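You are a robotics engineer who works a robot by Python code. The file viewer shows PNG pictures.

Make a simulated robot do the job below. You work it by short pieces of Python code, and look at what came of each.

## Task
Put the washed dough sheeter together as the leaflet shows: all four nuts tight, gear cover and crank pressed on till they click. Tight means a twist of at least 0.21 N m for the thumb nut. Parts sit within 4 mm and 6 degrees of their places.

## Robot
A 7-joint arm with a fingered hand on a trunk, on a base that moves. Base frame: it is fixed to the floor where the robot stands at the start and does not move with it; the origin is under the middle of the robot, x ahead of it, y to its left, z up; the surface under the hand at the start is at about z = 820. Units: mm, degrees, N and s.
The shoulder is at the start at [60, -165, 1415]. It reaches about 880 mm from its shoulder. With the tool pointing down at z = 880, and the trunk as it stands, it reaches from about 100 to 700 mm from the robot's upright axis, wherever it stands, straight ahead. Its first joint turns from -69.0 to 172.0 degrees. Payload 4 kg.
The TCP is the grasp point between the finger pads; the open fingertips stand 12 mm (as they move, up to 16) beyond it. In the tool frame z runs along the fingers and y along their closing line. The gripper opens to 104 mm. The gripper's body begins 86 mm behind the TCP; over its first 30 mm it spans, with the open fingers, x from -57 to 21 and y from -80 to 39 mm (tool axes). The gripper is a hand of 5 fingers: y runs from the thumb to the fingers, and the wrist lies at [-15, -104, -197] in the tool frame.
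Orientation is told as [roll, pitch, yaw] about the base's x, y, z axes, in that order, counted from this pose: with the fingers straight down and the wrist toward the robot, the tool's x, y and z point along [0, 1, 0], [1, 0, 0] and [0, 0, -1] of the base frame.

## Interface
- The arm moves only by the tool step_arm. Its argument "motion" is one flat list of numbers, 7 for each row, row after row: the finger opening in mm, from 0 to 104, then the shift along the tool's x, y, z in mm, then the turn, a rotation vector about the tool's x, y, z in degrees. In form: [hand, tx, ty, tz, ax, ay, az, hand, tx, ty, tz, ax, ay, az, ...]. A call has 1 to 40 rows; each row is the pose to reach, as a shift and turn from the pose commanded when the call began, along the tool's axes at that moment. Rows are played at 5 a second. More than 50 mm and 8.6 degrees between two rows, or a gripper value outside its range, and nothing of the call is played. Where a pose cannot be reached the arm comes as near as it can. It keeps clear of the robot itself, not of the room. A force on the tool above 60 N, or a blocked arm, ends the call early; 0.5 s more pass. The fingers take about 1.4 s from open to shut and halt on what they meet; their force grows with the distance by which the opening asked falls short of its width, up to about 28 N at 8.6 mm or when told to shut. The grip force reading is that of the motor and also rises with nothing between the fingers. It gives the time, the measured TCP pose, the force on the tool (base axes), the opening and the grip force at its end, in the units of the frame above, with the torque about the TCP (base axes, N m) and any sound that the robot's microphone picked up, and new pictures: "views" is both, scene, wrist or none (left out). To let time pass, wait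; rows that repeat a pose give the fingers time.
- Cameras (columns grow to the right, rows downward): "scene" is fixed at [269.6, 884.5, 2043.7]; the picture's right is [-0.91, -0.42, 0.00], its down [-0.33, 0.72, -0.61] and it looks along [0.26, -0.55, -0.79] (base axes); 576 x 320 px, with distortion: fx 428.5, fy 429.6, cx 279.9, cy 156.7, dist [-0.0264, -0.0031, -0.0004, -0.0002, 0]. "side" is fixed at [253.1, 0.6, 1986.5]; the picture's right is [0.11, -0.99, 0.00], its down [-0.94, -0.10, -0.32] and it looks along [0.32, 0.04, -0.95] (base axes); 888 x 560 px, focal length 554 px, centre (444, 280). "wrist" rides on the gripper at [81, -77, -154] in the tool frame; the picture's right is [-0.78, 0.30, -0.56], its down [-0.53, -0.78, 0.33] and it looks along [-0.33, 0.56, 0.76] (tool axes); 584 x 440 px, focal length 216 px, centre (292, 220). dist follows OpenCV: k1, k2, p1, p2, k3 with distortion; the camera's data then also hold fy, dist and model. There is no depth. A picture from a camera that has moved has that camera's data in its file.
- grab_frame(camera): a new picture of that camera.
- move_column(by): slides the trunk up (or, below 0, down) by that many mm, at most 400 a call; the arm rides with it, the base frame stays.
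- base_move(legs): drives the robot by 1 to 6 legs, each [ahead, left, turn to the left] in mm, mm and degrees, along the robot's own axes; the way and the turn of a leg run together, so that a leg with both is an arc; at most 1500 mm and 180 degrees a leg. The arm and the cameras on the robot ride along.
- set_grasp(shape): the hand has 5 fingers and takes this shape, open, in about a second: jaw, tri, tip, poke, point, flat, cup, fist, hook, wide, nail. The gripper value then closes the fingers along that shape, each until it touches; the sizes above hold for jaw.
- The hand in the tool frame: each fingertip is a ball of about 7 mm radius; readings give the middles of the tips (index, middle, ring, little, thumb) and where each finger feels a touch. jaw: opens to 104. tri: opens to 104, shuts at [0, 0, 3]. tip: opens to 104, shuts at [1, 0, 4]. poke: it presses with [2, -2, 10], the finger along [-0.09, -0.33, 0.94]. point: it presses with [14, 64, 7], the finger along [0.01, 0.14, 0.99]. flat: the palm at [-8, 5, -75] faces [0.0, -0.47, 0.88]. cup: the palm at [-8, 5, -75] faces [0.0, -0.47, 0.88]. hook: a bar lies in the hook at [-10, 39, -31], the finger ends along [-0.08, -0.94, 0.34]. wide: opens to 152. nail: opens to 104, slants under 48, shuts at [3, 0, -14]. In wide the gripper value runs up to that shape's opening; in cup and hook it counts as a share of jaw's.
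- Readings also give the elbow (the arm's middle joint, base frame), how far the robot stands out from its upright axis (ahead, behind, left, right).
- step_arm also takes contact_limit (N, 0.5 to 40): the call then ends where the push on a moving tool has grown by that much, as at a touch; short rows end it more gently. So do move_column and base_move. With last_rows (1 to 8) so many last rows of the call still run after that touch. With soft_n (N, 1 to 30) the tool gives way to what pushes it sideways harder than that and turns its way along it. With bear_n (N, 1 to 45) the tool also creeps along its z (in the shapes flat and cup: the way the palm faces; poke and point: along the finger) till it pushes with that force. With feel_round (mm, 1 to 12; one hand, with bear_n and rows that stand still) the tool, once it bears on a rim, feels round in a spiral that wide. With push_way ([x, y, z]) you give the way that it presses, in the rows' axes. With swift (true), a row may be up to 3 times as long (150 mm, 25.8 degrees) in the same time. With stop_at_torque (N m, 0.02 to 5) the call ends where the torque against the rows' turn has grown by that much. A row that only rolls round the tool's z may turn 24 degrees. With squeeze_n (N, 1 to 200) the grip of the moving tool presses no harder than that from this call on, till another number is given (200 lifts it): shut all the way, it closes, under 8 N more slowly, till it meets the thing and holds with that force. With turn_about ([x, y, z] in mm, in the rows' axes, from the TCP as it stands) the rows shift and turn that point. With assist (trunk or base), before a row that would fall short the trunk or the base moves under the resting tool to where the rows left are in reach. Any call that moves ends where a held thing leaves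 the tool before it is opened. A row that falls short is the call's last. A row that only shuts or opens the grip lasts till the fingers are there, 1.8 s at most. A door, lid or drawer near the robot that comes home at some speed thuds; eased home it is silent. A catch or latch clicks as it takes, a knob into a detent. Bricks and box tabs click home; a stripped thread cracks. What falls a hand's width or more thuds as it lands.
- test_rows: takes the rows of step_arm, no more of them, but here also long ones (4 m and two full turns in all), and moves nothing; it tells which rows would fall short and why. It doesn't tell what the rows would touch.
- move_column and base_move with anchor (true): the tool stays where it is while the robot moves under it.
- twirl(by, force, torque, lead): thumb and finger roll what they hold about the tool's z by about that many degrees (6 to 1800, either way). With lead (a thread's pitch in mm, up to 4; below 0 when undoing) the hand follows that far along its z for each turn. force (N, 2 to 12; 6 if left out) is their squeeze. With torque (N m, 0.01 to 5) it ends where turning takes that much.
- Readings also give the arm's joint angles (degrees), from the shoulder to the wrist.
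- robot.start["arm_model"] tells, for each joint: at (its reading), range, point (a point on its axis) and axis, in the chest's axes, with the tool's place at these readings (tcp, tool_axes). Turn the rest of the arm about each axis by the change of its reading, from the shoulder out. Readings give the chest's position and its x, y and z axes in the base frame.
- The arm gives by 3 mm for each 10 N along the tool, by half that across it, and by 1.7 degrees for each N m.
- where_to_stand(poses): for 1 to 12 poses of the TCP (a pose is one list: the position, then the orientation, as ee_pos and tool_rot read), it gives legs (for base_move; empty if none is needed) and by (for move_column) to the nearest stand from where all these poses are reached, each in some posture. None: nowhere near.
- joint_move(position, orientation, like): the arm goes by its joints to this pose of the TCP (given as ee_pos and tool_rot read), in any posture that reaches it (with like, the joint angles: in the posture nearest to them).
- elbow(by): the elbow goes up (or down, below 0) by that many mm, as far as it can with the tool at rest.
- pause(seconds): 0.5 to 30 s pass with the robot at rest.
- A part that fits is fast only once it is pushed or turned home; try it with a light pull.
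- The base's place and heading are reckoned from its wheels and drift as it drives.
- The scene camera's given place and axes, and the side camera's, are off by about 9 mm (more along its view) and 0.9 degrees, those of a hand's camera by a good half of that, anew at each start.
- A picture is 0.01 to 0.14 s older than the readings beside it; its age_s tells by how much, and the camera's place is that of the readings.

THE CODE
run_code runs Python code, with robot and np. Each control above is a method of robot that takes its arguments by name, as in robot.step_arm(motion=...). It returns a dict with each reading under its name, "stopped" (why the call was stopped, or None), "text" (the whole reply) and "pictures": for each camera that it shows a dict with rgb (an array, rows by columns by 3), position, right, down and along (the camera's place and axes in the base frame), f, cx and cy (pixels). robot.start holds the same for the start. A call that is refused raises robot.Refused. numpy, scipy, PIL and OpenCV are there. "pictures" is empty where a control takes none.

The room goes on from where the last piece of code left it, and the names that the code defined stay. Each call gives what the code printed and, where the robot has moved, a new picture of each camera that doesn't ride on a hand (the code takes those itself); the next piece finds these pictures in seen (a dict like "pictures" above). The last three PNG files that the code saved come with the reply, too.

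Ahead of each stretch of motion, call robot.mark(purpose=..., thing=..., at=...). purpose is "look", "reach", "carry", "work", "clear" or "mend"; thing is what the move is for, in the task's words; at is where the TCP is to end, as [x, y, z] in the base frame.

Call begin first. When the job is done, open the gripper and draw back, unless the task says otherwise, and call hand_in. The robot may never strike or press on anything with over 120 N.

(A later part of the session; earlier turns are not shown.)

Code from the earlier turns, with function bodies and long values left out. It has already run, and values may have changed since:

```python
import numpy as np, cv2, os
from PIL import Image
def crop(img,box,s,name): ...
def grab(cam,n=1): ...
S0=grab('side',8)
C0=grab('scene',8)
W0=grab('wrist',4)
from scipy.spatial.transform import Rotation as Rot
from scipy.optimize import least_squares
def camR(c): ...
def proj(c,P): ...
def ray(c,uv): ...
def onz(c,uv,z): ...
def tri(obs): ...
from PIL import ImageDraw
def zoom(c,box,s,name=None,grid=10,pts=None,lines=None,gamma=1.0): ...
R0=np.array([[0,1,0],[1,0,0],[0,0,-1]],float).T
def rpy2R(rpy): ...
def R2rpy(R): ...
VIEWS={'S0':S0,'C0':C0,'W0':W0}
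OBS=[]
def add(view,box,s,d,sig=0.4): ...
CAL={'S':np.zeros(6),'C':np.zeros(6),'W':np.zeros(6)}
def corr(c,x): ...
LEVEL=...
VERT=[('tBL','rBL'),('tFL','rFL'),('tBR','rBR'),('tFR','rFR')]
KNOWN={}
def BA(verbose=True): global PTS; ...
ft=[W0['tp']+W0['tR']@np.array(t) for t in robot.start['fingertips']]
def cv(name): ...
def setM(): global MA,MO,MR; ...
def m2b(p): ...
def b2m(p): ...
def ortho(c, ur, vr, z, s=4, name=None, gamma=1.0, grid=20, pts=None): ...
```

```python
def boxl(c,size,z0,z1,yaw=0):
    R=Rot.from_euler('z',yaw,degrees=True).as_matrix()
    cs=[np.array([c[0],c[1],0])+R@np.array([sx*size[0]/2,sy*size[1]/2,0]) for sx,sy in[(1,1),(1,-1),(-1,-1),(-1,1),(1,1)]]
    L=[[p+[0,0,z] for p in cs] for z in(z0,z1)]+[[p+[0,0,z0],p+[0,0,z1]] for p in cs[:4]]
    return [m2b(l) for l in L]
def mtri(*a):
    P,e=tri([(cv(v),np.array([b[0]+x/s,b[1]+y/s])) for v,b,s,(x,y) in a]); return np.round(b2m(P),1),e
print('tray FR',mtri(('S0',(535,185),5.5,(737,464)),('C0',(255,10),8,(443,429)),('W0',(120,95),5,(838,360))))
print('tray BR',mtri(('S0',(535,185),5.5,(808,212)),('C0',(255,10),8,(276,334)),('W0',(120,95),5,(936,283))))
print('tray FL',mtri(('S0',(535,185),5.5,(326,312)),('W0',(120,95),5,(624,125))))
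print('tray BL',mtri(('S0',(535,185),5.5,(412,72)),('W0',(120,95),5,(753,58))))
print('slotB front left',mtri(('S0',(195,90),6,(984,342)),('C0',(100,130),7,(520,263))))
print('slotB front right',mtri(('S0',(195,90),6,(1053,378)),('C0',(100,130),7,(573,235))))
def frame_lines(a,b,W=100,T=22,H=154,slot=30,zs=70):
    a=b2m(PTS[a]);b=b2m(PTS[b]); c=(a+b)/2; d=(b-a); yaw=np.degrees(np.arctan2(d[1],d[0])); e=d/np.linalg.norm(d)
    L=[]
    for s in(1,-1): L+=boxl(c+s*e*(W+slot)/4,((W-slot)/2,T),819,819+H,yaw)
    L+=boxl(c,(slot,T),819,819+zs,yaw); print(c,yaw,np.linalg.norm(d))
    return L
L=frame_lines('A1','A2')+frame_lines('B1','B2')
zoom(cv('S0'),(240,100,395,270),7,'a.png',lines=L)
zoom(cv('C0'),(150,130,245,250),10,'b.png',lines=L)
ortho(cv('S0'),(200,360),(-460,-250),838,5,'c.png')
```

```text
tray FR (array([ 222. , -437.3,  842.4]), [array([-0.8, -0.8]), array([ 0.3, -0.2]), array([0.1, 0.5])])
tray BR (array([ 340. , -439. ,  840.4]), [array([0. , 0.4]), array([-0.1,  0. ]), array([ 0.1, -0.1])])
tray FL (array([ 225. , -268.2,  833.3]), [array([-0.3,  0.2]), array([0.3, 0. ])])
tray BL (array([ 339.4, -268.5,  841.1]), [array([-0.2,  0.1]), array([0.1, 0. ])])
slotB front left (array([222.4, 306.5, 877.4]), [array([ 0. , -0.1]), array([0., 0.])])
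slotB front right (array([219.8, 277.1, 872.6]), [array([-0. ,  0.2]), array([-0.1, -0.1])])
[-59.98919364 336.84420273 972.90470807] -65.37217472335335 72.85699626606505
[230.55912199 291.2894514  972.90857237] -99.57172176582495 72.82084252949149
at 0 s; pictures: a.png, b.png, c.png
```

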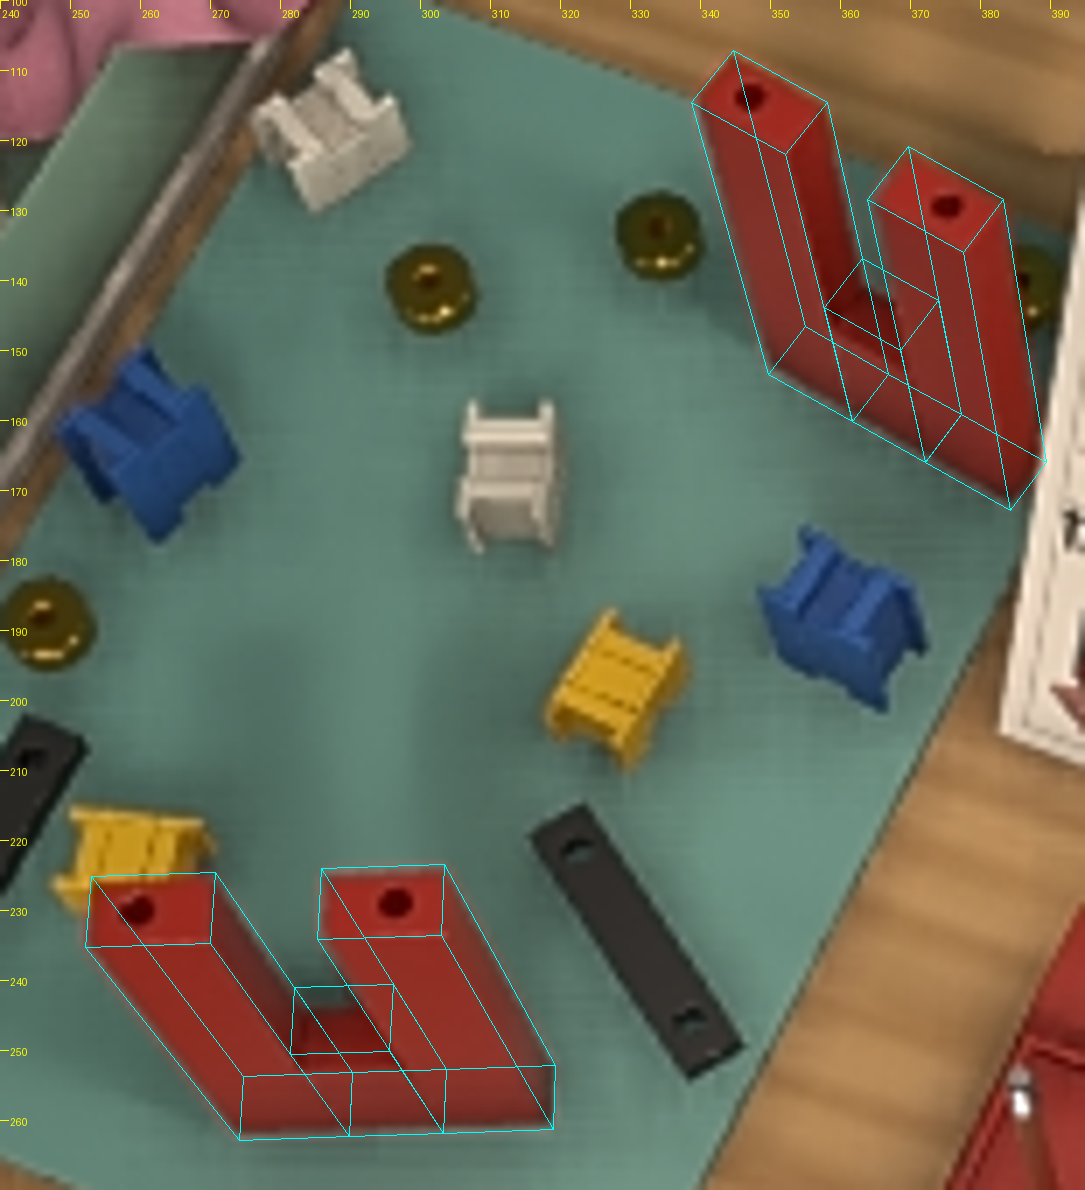

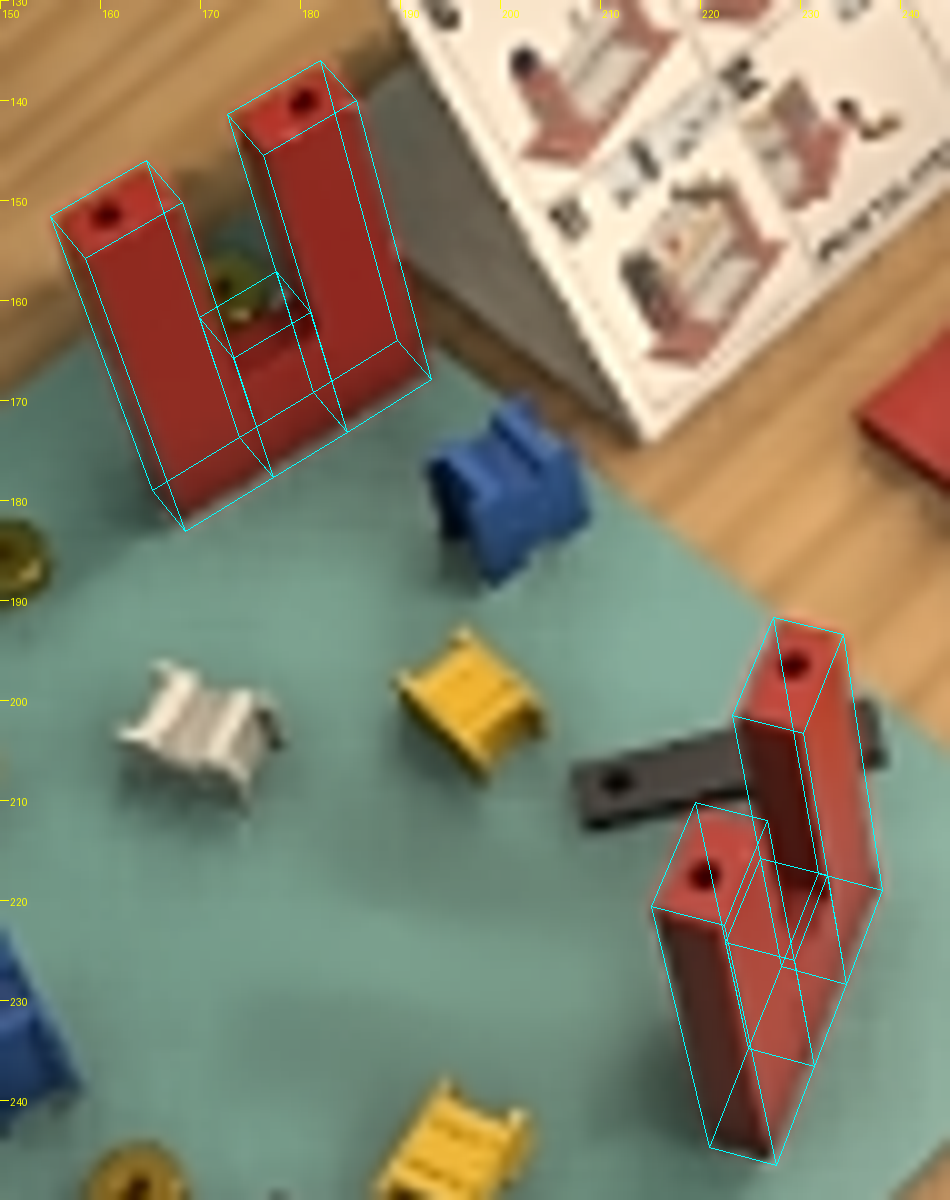

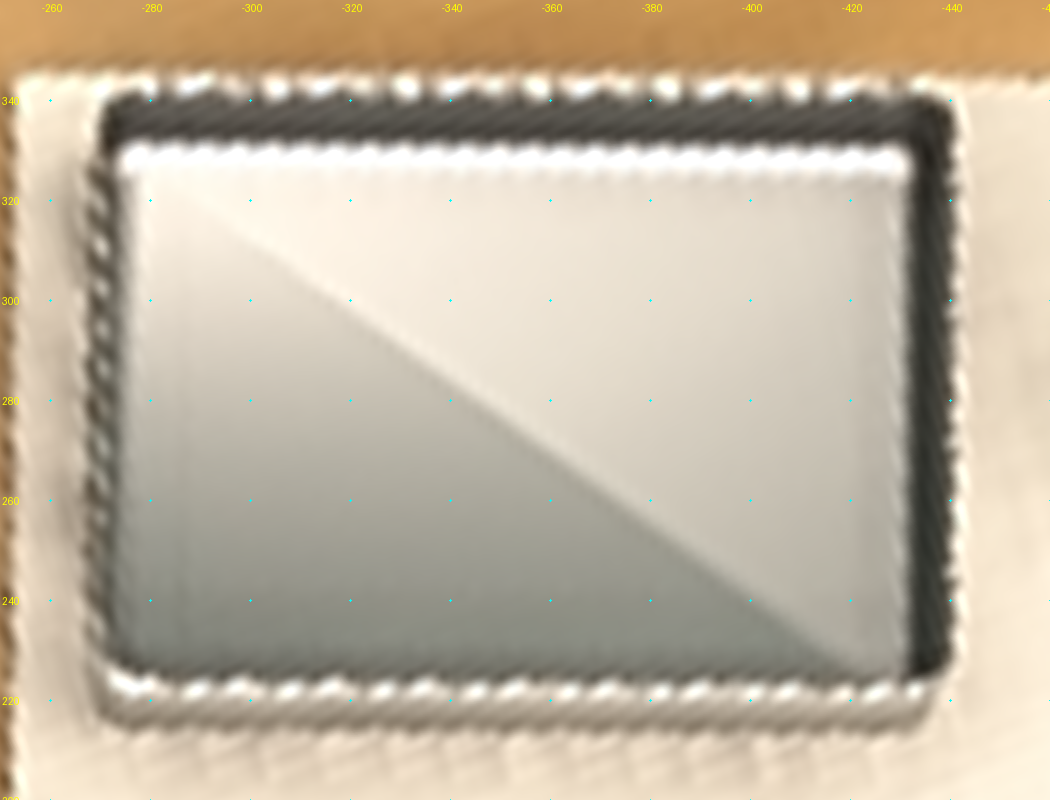

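```python
import time
AM=robot.start['arm_model']; Q0=np.array(AM['at']); QR=np.array(AM['range']); AP=np.array(AM['point']); AX=np.array(AM['axis']); AX/=np.linalg.norm(AX,axis=1)[:,None]
TR0=np.array(AM['tool_axes']).T; TP0=np.array(AM['tcp'])
def rod(a,t):
    K=np.array([[0,-a[2],a[1]],[a[2],0,-a[0]],[-a[1],a[0],0]]); return np.eye(3)+np.sin(t)*K+(1-np.cos(t))*K@K
def fk(q,full=False):
    R=np.eye(3); t=np.zeros(3); pts=[];axs=[]
    for i in range(7):
        pts.append(R@AP[i]+t); axs.append(R@AX[i])
        Ri=rod(AX[i],np.radians(q[i]-Q0[i])); t=t+R@(AP[i]-Ri@AP[i]); R=R@Ri
    p=R@TP0+t; Rt=R@TR0
    return (p,Rt,np.array(pts),np.array(axs)) if full else (p,Rt)
QM=QR.mean(1); QH=(QR[:,1]-QR[:,0])/2
def ik(p,R,q0,it=80):
    q=np.array(q0,float)
    for k in range(it):
        pp,Rt,pts,axs=fk(q,True)
        e=np.r_[p-pp,Rot.from_matrix(R@Rt.T).as_rotvec()*300]
        J=np.vstack([np.cross(axs,pp-pts).T,axs.T*300])
        s=(q-QM)/QH
        Wi=np.diag(np.clip(1-np.abs(s)**8,0.02,1))
        Jp=Wi@J.T@np.linalg.inv(J@Wi@J.T+np.eye(6)*100)
        dq=Jp@e
        if k<it-15: dq+=(np.eye(7)-Jp@J)@(-0.25*s**3)
        m=np.abs(dq).max()
        if m>0.3: dq*=0.3/m
        q=np.clip(q+np.degrees(dq),QR[:,0],QR[:,1])
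    pp,Rt,pts,axs=fk(q,True)
    err=np.linalg.norm(np.r_[p-pp,Rot.from_matrix(R@Rt.T).as_rotvec()*300])
    return q,err,pts
def Rz(a): return Rot.from_euler('z',a,degrees=True).as_matrix()
def reach(stand,pm,yaw,q0=None,Rm=None):
    # stand: u,v,heading (in M), chest z
    Rs=Rz(stand[2]); p=Rs.T@(np.array(pm,float)-[stand[0],stand[1],stand[3]]); R=Rs.T@(Rz(yaw)@R0 if Rm is None else Rm)
    q,err,pts=ik(p,R,Q0 if q0 is None else q0)
    return q,err,pts@Rs.T+[stand[0],stand[1],stand[3]]
print('robot in M',b2m([1.9,3.7,0]))
c=cv('S0')
for n,uv,z in [('table front',(520,385),819),('table front',(300,305),819),('base front',(440,486),250),('base front',(440,486),200),('base L',(365,540),200),('base R',(503,540),200),('bottle',(154,330),560),('bottle R',(264,365),150),('bottle front',(215,405),150),('drawer',(520,408),700)]:
    print(n,np.round(b2m(onz(c,uv,z))),np.round(onz(c,uv,z)))
print('estop',mtri(('S0',(0,0),1,(398,510)),('C0',(0,0),1,(381.5,292))))
print('drawer corner',mtri(('S0',(0,0),1,(590,432)),('C0',(0,0),1,(369,153))))
T={'tray':((281,-345,835),0),'trayP':((-13,8,841),0),'steel':((-45,-410,852),0),'wood':((38,-418,852),0),'cover':((282,-514,965),0),'plate':((110,-443,838),90),'crank':((155,-490,835),0),
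'L0':((0,111,1130),0),'R0':((0,-111,1130),0),'L90':((0,111,1130),90),'R90':((0,-111,1130),90),'L90lo':((0,111,920),90),'R90lo':((0,-111,920),90),
'A24':((-60,337,955),24.6),'A-65':((-60,337,955),-65.4),'A115':((-60,337,955),114.6),'B-10':((230,291,955),-9.6),'B80':((230,291,955),80.4),
'W1':((245,512,842),65),'W2':((150,400,842),112),'U1':((115,512,850),68),'U2':((143,275,850),-5),'Y1':((93,330,838),90),'Y2':((-25,447,838),17),'K1':((-37,498,830),90),'K2':((19,288,830),-33),'N1':((44,515,832),45),'N2':((207,457,832),30),'N3':((255,394,832),30),'N4':((285,271,832),20)}
def table(stand,names=None):
    print('stand',stand)
    for n in (names or T):
        q,err,pts=reach(stand,*T[n]); print(' %-7s err %5.0f'%(n,err),np.round(q).astype(int),'elbow',np.round(pts[3]).astype(int))
table((-430,-130,0,1280),['tray','trayP','steel','wood','cover','plate','crank','L0','R0','L90','R90','L90lo','R90lo'])
table((-430,330,0,1280),[k for k in T if k not in ['tray','steel','wood','cover','plate','crank']])
```

```text
robot in M [-592.08829674 -201.86237944    0.        ]
table front [-137. -223.  819.] [ 432. -146.  819.]
table front [-156.  280.  819.] [556. 342. 819.]
base front [-396. -150.  250.] [204.  -3. 250.]
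base front [-397. -151.  200.] [203.  -3. 200.]
base L [-617.   -4.  200.] [ 34. 200. 200.]
base R [-465. -379.  200.] [  74. -202.  200.]
bottle [-318.  693.  560.] [518. 784. 560.]
bottle R [-272.  531.  150.] [517. 616. 150.]
bottle front [-447.  615.  150.] [373. 746. 150.]
drawer [-163. -250.  700.] [ 399. -164.  700.]
estop (array([-504.4,  -62.4,  233.2]), [array([-0. ,  0.3]), array([-0.2, -0.1])])
drawer corner (array([-123.8, -457.9,  499.3]), [array([-0.1,  0.8]), array([-0.4, -0.2])])
stand (-430, -130, 0, 1280)
 tray    err     0 [ 46  26 -43  55  34 -49  19] elbow [-134 -426 1077]
 trayP   err     0 [ 14   0 -57 101 -19 -88  55] elbow [-275 -273  954]
 steel   err     0 [-24  52  -2 124  25 -54  34] elbow [-439 -559 1083]
 wood    err     0 [  4  62 -28 111  31 -51  43] elbow [-341 -585 1113]
 cover   err     0 [ 56  40 -36  53  54 -58  -2] elbow [-141 -502 1144]
 plate   err     0 [ 42  43 -39  52  93 -84 -98] elbow [-187 -514 1101]
 crank   err     0 [ 23  50 -29  79  46 -47  13] elbow [-264 -543 1079]
 L0      err     0 [107  -9 -95  96  70 -90 106] elbow [ -52 -217 1376]
 R0      err     0 [105  30 -95 130  65 -90 101] elbow [ -77 -444 1358]
 L90     err     0 [ 83   5 -74  92  87 -68  -5] elbow [ -32 -300 1247]
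 R90     err     0 [ 76  40 -65 114  99 -74 -19] elbow [-104 -495 1225]
 L90lo   err     0 [ 56   4 -76  85  65 -61 -18] elbow [ -86 -297 1093]
 R90lo   err     0 [ 47  37 -64 107  77 -64 -34] elbow [-160 -483 1095]
stand (-430, 330, 0, 1280)
 trayP   err     0 [-20  55  -3 114  33 -49  28] elbow [-418 -108 1089]
 L0      err     0 [ 68  78 -56 137  65 -81  57] elbow [-287 -159 1260]
 R0      err     0 [-15  69  41 112  73 -83   8] elbow [-384 -152 1172]
 L90     err     0 [-42 112  39 108 139 -64 -70] elbow [-266 -140 1376]
 R90     err     0 [-37 105  30  75 140 -91 -98] elbow [-299 -156 1347]
 L90lo   err     0 [ 29  63 -40 101 100 -71 -69] elbow [-276 -126 1142]
 R90lo   err     0 [  27   68  -30   68  109  -89 -103] elbow [-293 -142 1168]
 A24     err     0 [ 40  39 -69 137  21 -87  57] elbow [-188  -28 1073]
 A-65    err    16 [  -2  -23  -35  117  -68 -115   63] elbow [-364  313  971]
 A115    err     0 [ 53  40 -69 113  92 -72 -51] elbow [-148  -36 1125]
 B-10    err     0 [ 59  22 -64  82  27 -79  61] elbow [ -91   58 1121]
 B80     err     0 [ 63  18 -51  52  84 -75 -61] elbow [ -74   77 1141]
 W1      err    14 [ 66 -20 -48   3  72 -45 -60] elbow [ -77  301 1167]
 W2      err     0 [ 57   3 -56  38  84 -79 -90] elbow [ -79  171 1104]
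 U1      err     0 [ 50   5 -67  68  57 -53 -16] elbow [-105  156 1067]
 U2      err     0 [ 33  24 -51  94  11 -75  55] elbow [-188   43 1023]
 Y1      err     0 [ 44  26 -57  77  80 -65 -58] elbow [-147   34 1062]
 Y2      err     0 [ 18  11 -60 108  -5 -81  46] elbow [-259  122  962]
 K1      err     0 [ 39  15 -71  93  57 -59 -26] elbow [-153  101 1027]
 K2      err     0 [  3   2 -32 108 -30 -91  59] elbow [-338  167  942]
 N1      err     0 [ 39   8 -70  88  24 -60  27] elbow [-151  139 1022]
 N2      err     0 [ 51   3 -65  58  33 -50  23] elbow [-101  167 1072]
 N3      err     0 [ 53   5 -60  48  42 -46   8] elbow [ -92  156 1085]
 N4      err     0 [ 52  14 -52  49  42 -46   6] elbow [-101  103 1084]
at 0 s; pictures: none, as the robot has not moved
```

```python
table((-440,-60,0,1260),['tray','trayP','L0','R0'])
nm=[k for k in T if k not in ['tray','trayP','cover','plate','crank']]
table((-415,270,12,1260),nm)
zoom(cv('S0'),(90,230,420,560),3.5,'a.png',grid=20,lines=[m2b([[-415+240*np.cos(t),270+240*np.sin(t),z] for t in np.linspace(0,6.3,40)]) for z in(0,230)]+[m2b([[-148,v,819] for v in(-560,560)])])
zoom(cv('C0'),(150,130,576,320),3,'b.png',grid=20,lines=[m2b([[-415+240*np.cos(t),270+240*np.sin(t),z] for t in np.linspace(0,6.3,40)]) for z in(0,230)]+[m2b([[-148,v,819] for v in(-560,560)])])
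```

```text
stand (-440, -60, 0, 1260)
 tray    err     0 [ 49  29 -38  49  42 -48   7] elbow [-141 -373 1073]
 trayP   err     0 [ 13   8 -50 112 -13 -90  50] elbow [-293 -253  933]
 L0      err     0 [110   3 -95 107  72 -89 105] elbow [ -60 -218 1376]
 R0      err     0 [103  45 -89 133  66 -90  88] elbow [-132 -445 1318]
stand (-415, 270, 12, 1260)
 steel   err     0 [-14  49  65  50  65 -73 -63] elbow [-310 -148 1058]
 wood    err     0 [  8  60  45  27  65 -65 -67] elbow [-227 -161 1105]
 L0      err    18 [  6 109   4 144  73 -68  76] elbow [-250 -185 1377]
 R0      err     0 [-31  58  69 125  72 -96  13] elbow [-338 -182 1115]
 L90     err     0 [ -7  96  16 120 128 -69 -51] elbow [-230 -199 1301]
 R90     err     0 [ -33   76   57   93  118 -108  -74] elbow [-280 -206 1201]
 L90lo   err     0 [  4  76 -22 115 102 -58 -60] elbow [-231 -191 1176]
 R90lo   err     0 [-25  63  29  88 103 -91 -92] elbow [-304 -186 1124]
 A24     err     0 [ 50  39 -78 141  22 -96  76] elbow [ -72  -25 1088]
 A-65    err    64 [  -1  -23  -32  117  -77 -115   65] elbow [-342  267  951]
 A115    err     0 [ 52  46 -66 121  87 -68 -38] elbow [ -79  -61 1114]
 B-10    err     0 [ 60  32 -65  91  30 -86  72] elbow [ -34   17 1119]
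 B80     err     0 [ 58  33 -51  70  84 -71 -46] elbow [ -38    8 1118]
 W1      err     0 [ 60  -3 -53  30  64 -49 -35] elbow [ -37  223 1103]
 W2      err     0 [ 53  16 -56  57  86 -75 -75] elbow [ -41  103 1072]
 U1      err     0 [ 50  13 -65  76  51 -55  -3] elbow [ -55  123 1051]
 U2      err     0 [ 27  28 -43 103   7 -84  61] elbow [-144   10  995]
 Y1      err     0 [ 39  36 -54  90  76 -61 -44] elbow [ -99  -19 1049]
 Y2      err     0 [ 14   8 -54 110 -12 -88  49] elbow [-223  115  935]
 K1      err     0 [ 40  19 -70  97  51 -58 -12] elbow [ -92   81 1015]
 K2      err     0 [ -2  -4 -25 113 -39 -96  59] elbow [-324  157  921]
 N1      err     0 [ 40  12 -68  92  20 -66  37] elbow [ -95  120 1008]
 N2      err     0 [ 49  12 -62  68  27 -57  34] elbow [ -57  128 1049]
 N3      err     0 [ 50  16 -57  63  34 -53  23] elbow [ -52  101 1056]
 N4      err     0 [ 45  27 -49  67  35 -53  23] elbow [ -69   36 1053]
at 0 s; pictures: a.png, b.png
```

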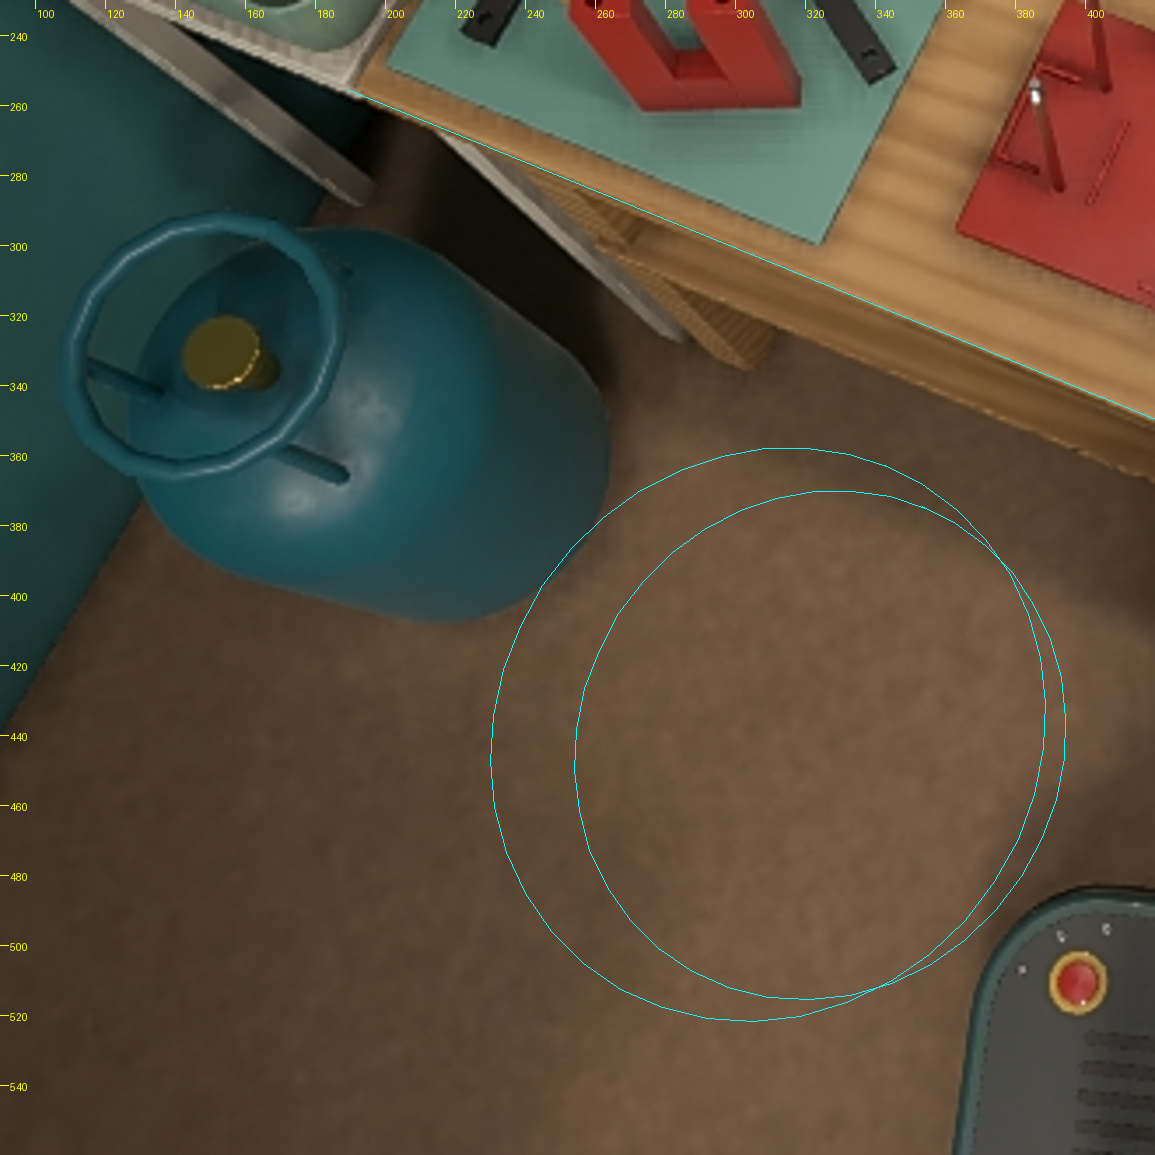

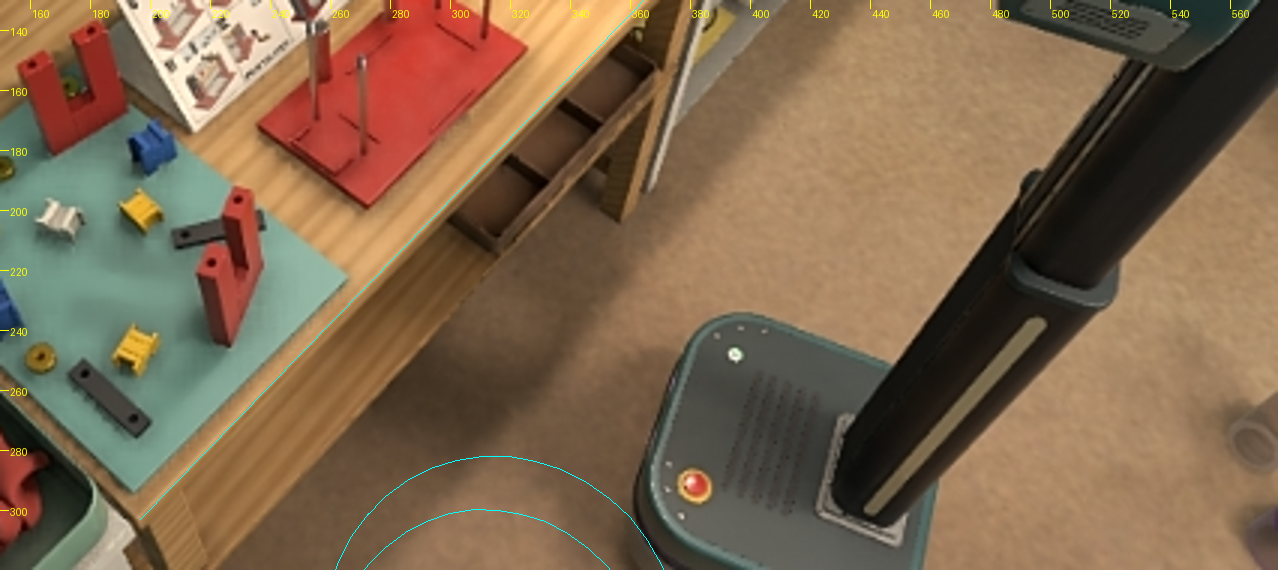

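```python
from scipy.spatial.transform import Slerp
ST=dict(robot.start); GRIP=104.0
DR={0:np.zeros(6)}; STAND=0     # drift of the reported frame: world = drift(reported)
PIV=np.array([600.,0,900])
def driftRT(d):
    R=Rot.from_rotvec(np.radians(d[3:6])).as_matrix(); return R,PIV-R@PIV+d[:3]
def rep2m(p,R=None,st=None):
    Rd,t=driftRT(DR[STAND if st is None else st]); pm=b2m(Rd@np.array(p,float)+t)
    return pm if R is None else (pm,MR.T@Rd@R)
def m2rep(p,R=None):
    Rd,t=driftRT(DR[STAND]); pr=Rd.T@(m2b(p)-t)
    return pr if R is None else (pr,Rd.T@MR@R)
def cur(): return rep2m(ST['ee_pos'],rpy2R(ST['tool_rot']))
def RM(yaw,roll=0,pitch=0): return rpy2R([roll,pitch,yaw])
LOG=[]
def upd(r,show=True):
    global ST
    ST={**ST,**{k:v for k,v in r.items() if k!='pictures'}}; LOG.append(r['text'])
    if show:
        p,R=cur(); 
        known={'stopped','text','pictures','ee_pos','tool_rot','ft_force','torque','finger_gap','grip_force','shape','fingertips','joint angles','elbow','trunk travel left (down, up)','robot x, y, heading','stands out','chest position','chest axes','time_s'}
        print('t',r.get('time_s'),'stop',r['stopped'],'| M',np.round(p,1),np.round(R2rpy(R),1),'F',np.round(MR.T@np.array(ST['ft_force']),1),'T',np.round(MR.T@np.array(ST['torque']),2),'gap',ST['finger_gap'],'gf',ST['grip_force'],'q',np.round(ST['joint angles']).astype(int),'elb',np.round(rep2m(ST['elbow'])).astype(int),{k:v for k,v in r.items() if k not in known})
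    return r
def plan(wps,v=40,w=7.5,blend=40,ease=True,start=None,g0=None):
    # wps: list of (pos M, R M or None, grip or None) -> list of (pos,R,grip)
    p0,Rs=cur() if start is None else start
    P=[p0];Rr=[Rs];G=[GRIP if g0 is None else g0]
    for wp in wps:
        P.append(np.array(wp[0],float)); Rr.append(wp[1] if len(wp)>1 and wp[1] is not None else Rr[-1]); G.append(wp[2] if len(wp)>2 and wp[2] is not None else G[-1])
    P=np.array(P); rv=Rot.from_matrix(Rr)
    seg=[max(np.linalg.norm(P[i+1]-P[i])/v,np.degrees((rv[i].inv()*rv[i+1]).magnitude())/w,1e-3) for i in range(len(P)-1)]
    S=np.r_[0,np.cumsum(seg)]; L=S[-1]; sl=Slerp(S,rv)
    lin=lambda s:np.array([np.interp(s,S,P[:,k]) for k in range(3)])
    def pos(s):
        for i in range(1,len(P)-1):
            la=np.linalg.norm(P[i]-P[i-1]); lb=np.linalg.norm(P[i+1]-P[i]); b=min(blend,la*.45,lb*.45)
            if b<0.5: continue
            sa=S[i]-seg[i-1]*b/la; sb=S[i]+seg[i]*b/lb
            if sa<s<sb:
                t=0.5*(s-sa)/(S[i]-sa) if s<S[i] else 0.5+0.5*(s-S[i])/(sb-S[i])
                return (1-t)**2*lin(sa)+2*t*(1-t)*P[i]+t*t*lin(sb)
        return lin(s)
    if ease and L>1.2:
        n=int(np.ceil(L+1.6)); ww=np.ones(n); ww[0]=ww[-1]=0.4
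        if n>3: ww[1]=ww[-2]=0.8
        ss=np.cumsum(ww)/ww.sum()*L
    else:
        n=max(1,int(np.ceil(L-1e-6))); ss=np.arange(1,n+1)/n*L
    ss=np.minimum(ss,L)
    return [(pos(s),sl(s).as_matrix(),float(np.interp(s,S,G))) for s in ss]
def torows(pl,start=None):
    p0,Rs=cur() if start is None else start
    m=[]
    for p,R,g in pl: m+=[g]+list(Rs.T@(p-p0))+list(np.degrees(Rot.from_matrix(Rs.T@R).as_rotvec()))
    return [round(float(x),3) for x in m]
def test(wps,**k):
    r=robot.test_rows(motion=torows(plan(wps,**k))); print(r['text']); return r
def go(wps,v=40,w=7.5,blend=40,ease=True,hold=0,**kw):
    global GRIP
    pl=plan(wps,v,w,blend,ease); pl+=[pl[-1]]*hold
    assert len(pl)<=40,len(pl)
    r=robot.step_arm(motion=torows(pl),**kw); GRIP=pl[-1][2]; return upd(r)
def grip(g,hold=0,**kw):
    global GRIP
    r=robot.step_arm(motion=[g,0,0,0,0,0,0]*(1+hold),**kw); GRIP=g; return upd(r)
def mark(purpose,thing,pm): robot.mark(purpose=purpose,thing=thing,at=[round(float(x),1) for x in m2rep(pm)])
def snap(name,n=4):
    c=grab({'W':'wrist','S':'side','C':'scene'}[name[0]],n); c['stand']=STAND; c['tp']=np.array(ST['ee_pos']); c['tR']=rpy2R(ST['tool_rot']); c['tips']=np.array(ST['fingertips']); VIEWS[name]=c; return c
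for k in VIEWS: VIEWS[k]['stand']=0
def cv(name,cal=None,dr=None):
    cal=cal or CAL; dr=dr or DR; c=corr(VIEWS[name],cal[name[0]])
    if name[0]=='W':
        Rd,t=driftRT(dr[c['stand']]); c['position']=Rd@c['position']+t
        for k in('right','down','along'): c[k]=Rd@c[k]
    return c
table((-430,-90,16.2,1340),['tray','trayP','cover','plate','crank','R90lo','L0'])
nm=[k for k in T if k not in ['tray','trayP','cover','plate','crank','L0','R0','A-65','A115','B80']]
table((-415,255,12,1320),nm)
print(cur())
```

```text
stand (-430, -90, 16.2, 1340)
 tray    err     0 [ 28  39 -21  54  38 -41  11] elbow [-132 -388 1113]
 trayP   err     0 [  2  13 -41 106 -20 -80  60] elbow [-282 -280 1007]
 cover   err     0 [ 32  54 -10  50  59 -53 -13] elbow [-134 -457 1181]
 plate   err     0 [  22   50  -12   40   90  -85 -113] elbow [-160 -449 1145]
 crank   err     0 [ -4  44  12  71  50 -44  -9] elbow [-259 -457 1099]
 R90lo   err     0 [ 21  58 -45 110  79 -54 -42] elbow [-171 -472 1165]
 L0      err     0 [ 100   14 -102  114   62  -94  117] elbow [   7 -197 1394]
stand (-415, 255, 12, 1320)
 steel   err     0 [-11  46  61  45  66 -67 -68] elbow [-304 -149 1101]
 wood    err     0 [ 17  58  44  13  62 -59 -78] elbow [-201 -166 1165]
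 L90     err     0 [-19  98  16 122 124 -58 -54] elbow [-218 -210 1367]
 R90     err     0 [ -29   71   48   96  113 -102  -76] elbow [-291 -216 1231]
 L90lo   err     0 [  7  69 -30 111  95 -55 -61] elbow [-226 -190 1195]
 R90lo   err     0 [-22  61  18  85 101 -85 -95] elbow [-301 -192 1166]
 A24     err     0 [ 14  26 -52 134   1 -93  47] elbow [-212   -5 1021]
 B-10    err     0 [ 47  25 -54  85  17 -83  66] elbow [ -62   36 1116]
 W1      err    67 [ 65 -18 -45   2  75 -37 -61] elbow [ -58  287 1200]
 W2      err     0 [ 51   9 -52  43  81 -72 -84] elbow [ -53  131 1115]
 U1      err     0 [ 46   7 -64  65  49 -48  -9] elbow [ -75  138 1090]
 U2      err     0 [ 22  22 -41  94   0 -76  59] elbow [-169   25 1029]
 Y1      err     0 [ 35  30 -53  80  73 -58 -50] elbow [-111   -4 1081]
 Y2      err     0 [ 13   7 -57 100 -14 -79  54] elbow [-230  104  993]
 K1      err     0 [ 34  14 -68  87  48 -54 -19] elbow [-119   89 1049]
 K2      err     0 [ -1   0 -30 103 -36 -91  71] elbow [-314  122  980]
 N1      err     0 [ 35   7 -67  81  15 -58  34] elbow [-121  127 1047]
 N2      err     0 [ 46   6 -61  55  24 -48  32] elbow [ -72  147 1094]
 N3      err     0 [ 48  10 -56  50  32 -44  20] elbow [ -63  123 1102]
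 N4      err     0 [ 43  20 -48  56  32 -45  20] elbow [ -75   56 1095]
(array([-131.00791214, -505.8475418 , 1104.        ]), array([[-2.83689179e-01,  9.58916161e-01,  4.95131525e-04],
       [ 9.58914701e-01,  2.83689611e-01, -1.67362358e-03],
       [-1.74532837e-03,  0.00000000e+00, -9.99998477e-01]]))
at 0 s; pictures: none, as the robot has not moved
```

```python
mark('reach','tray',(281,-345,835))
d=Rz(16.2).T@np.array([-430+592.1,-100+201.9,0])
r=upd(robot.base_move(legs=[[round(d[0]),round(d[1]),0]])); print(r['text'])
STAND=1; DR[1]=np.zeros(6)
r=upd(robot.move_column(by=-75))
r=upd(robot.set_grasp(shape='wide')); print(r['text'])
GRIP=152
w=snap('W1'); snap('S1'); snap('C1')
print(w['tR'].T@(w['position']-w['tp']))
zoom(cv('W1'),(0,0,584,440),2.2,'a.png',grid=20,pts=list(PTS.values()))
```

```text
t 2.2 stop None | M [  26.  -403.8 1103.2] [-0.   0.1 16.5] F [-0.2  0.3  0. ] T [-0.    0.01  0.01] gap 103.6 gf 0.1 q [-34  45  41 124  58 -70   1] elb [-369 -517 1219] {}
time_s: 2.2
ee_pos: [537.3, -365.3, 1103.2]
tool_rot: [0.0, 0.1, 0.0]
ft_force: [-0.1, 0.3, 0.0]
torque: [0.0, 0.01, 0.01]
finger_gap: 103.6
grip_force: 0.1
shape: jaw
fingertips: [[6.6, 58.4, 3.5], [-10.1, 58.5, 4.8], [-27.9, 59.0, -0.3], [-43.1, 57.4, -19.3], [0.0, -59.1, 2.5]]
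joint angles: [-33.8, 45.3, 41.2, 123.8, 57.7, -70.5, 0.6]
elbow: [125.9, -361.9, 1218.8]
trunk travel left (down, up): [-910.0, 0.0]
robot x, y, heading: [181.7, 58.0, 0.1]
stands out: [435.0, 240.0, 240.0, 497.0]
chest position: [180.7, 49.3, 1415.3]
chest axes: [[1.0, -0.0004, -0.0009], [0.0004, 1.0, 0.0036], [0.0008, -0.0036, 1.0]]
t 3.6 stop None | M [  25.5 -403.5 1028.7] [ 0.   0.  16.5] F [ 0.1  0.3 -0.4] T [-0.   -0.03  0.  ] gap 103.6 gf 0.1 q [-34  45  41 124  58 -70   1] elb [-371 -518 1139] {}
t 4.5 stop None | M [  25.9 -402.8 1027.2] [ 0.   0.  16.5] F [ 0.4 -0.5 -0.5] T [ 0.02 -0.02  0.  ] gap 148.7 gf 0.0 q [-34  45  41 124  58 -70   1] elb [-371 -517 1143] {}
time_s: 4.5
ee_pos: [537.5, -364.3, 1027.2]
tool_rot: [0.0, 0.0, 0.0]
ft_force: [0.2, -0.6, -0.5]
torque: [0.01, -0.02, 0.0]
finger_gap: 148.7
grip_force: 0.0
shape: wide
fingertips: [[5.4, 82.5, -12.6], [-10.7, 80.8, -10.7], [-28.0, 78.4, -12.9], [-45.1, 73.7, -34.1], [-1.1, -82.6, -14.2]]
joint angles: [-33.8, 45.3, 41.1, 123.7, 57.7, -70.4, 0.6]
elbow: [124.7, -361.1, 1143.3]
trunk travel left (down, up): [-835.0, 75.0]
robot x, y, heading: [181.9, 58.0, 0.1]
stands out: [453.0, 240.0, 240.0, 497.0]
chest position: [180.3, 47.9, 1340.4]
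chest axes: [[1.0, -0.0006, -0.0003], [0.0006, 1.0, 0.0037], [0.0003, -0.0037, 1.0]]
[  81.7  -76.9 -155.1]
at 5 s; pictures: scene, side, a.png
```

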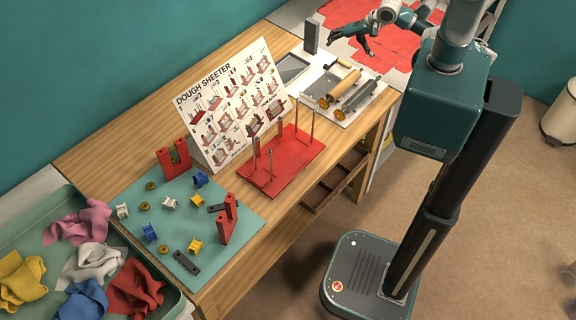

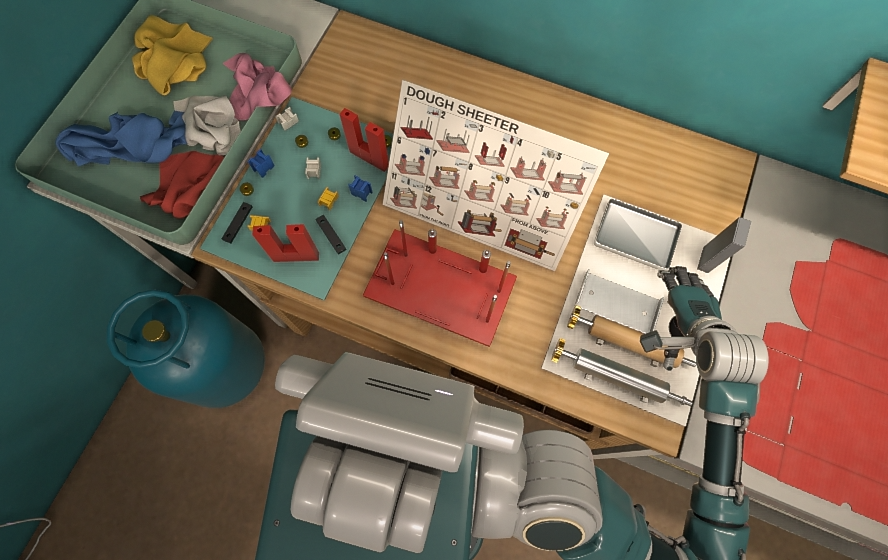

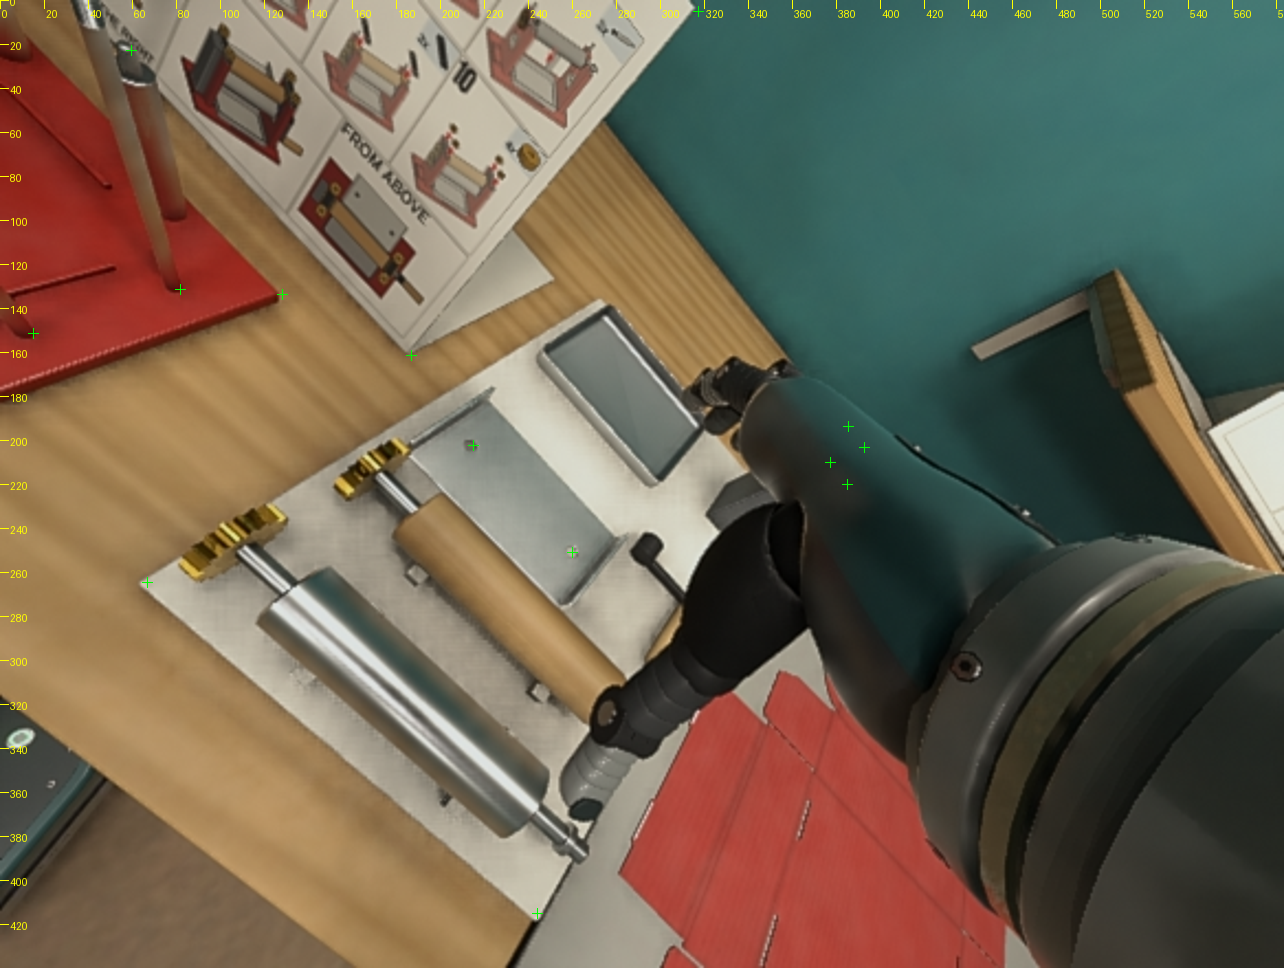

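```python
def montage(view,names,half=12,s=10,name='a.png',cols=5,gamma=0.85):
    c=cv(view); tiles=[]; global MONT
    MONT={}
    H,Wd=c['rgb'].shape[:2]
    for n in names:
        P=PTS[n] if isinstance(n,str) else m2b(n[1]); n=n if isinstance(n,str) else n[0]
        if (P-c['position'])@c['along']<20: continue
        u,v=proj(c,P)[0]
        if not(2<u<Wd-2 and 2<v<H-2): continue
        b=(int(u)-half,int(v)-half,int(u)+half,int(v)+half)
        im=zoom(c,b,s,grid=0,gamma=gamma); d=ImageDraw.Draw(im); d.text((3,3),n,fill=(255,255,0))
        X,Y=(u-b[0])*s,(v-b[1])*s; d.ellipse([X-2,Y-2,X+2,Y+2],outline=(0,255,0))
        i=len(tiles); MONT[n]=(view,b,s,(i%cols)*2*half*s,(i//cols)*2*half*s); tiles.append(im)
    o=Image.new('RGB',(min(cols,len(tiles))*2*half*s,-(-len(tiles)//cols)*2*half*s))
    for i,t in enumerate(tiles): o.paste(t,((i%cols)*2*half*s,(i//cols)*2*half*s))
    o.save(name); MONTS[view]=MONT
MONTS={}
def addm(view,d,sig=0.5):
    for n,(x,y) in d.items():
        v,b,s,ox,oy=MONTS[view][n]; OBS.append((view,n,np.array([b[0]+(x-ox)/s,b[1]+(y-oy)/s]),sig))
montage('W1',['bBR','rBR','rFR','pR','lBR','lTR','wFL','wFR','hL','hR'])
zoom(cv('W1'),(200,120,340,290),7,'b.png')
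zoom(cv('W1'),(200,320,300,420),10,'c.png')
```

```text
at 5 s; pictures: a.png, b.png, c.png
```

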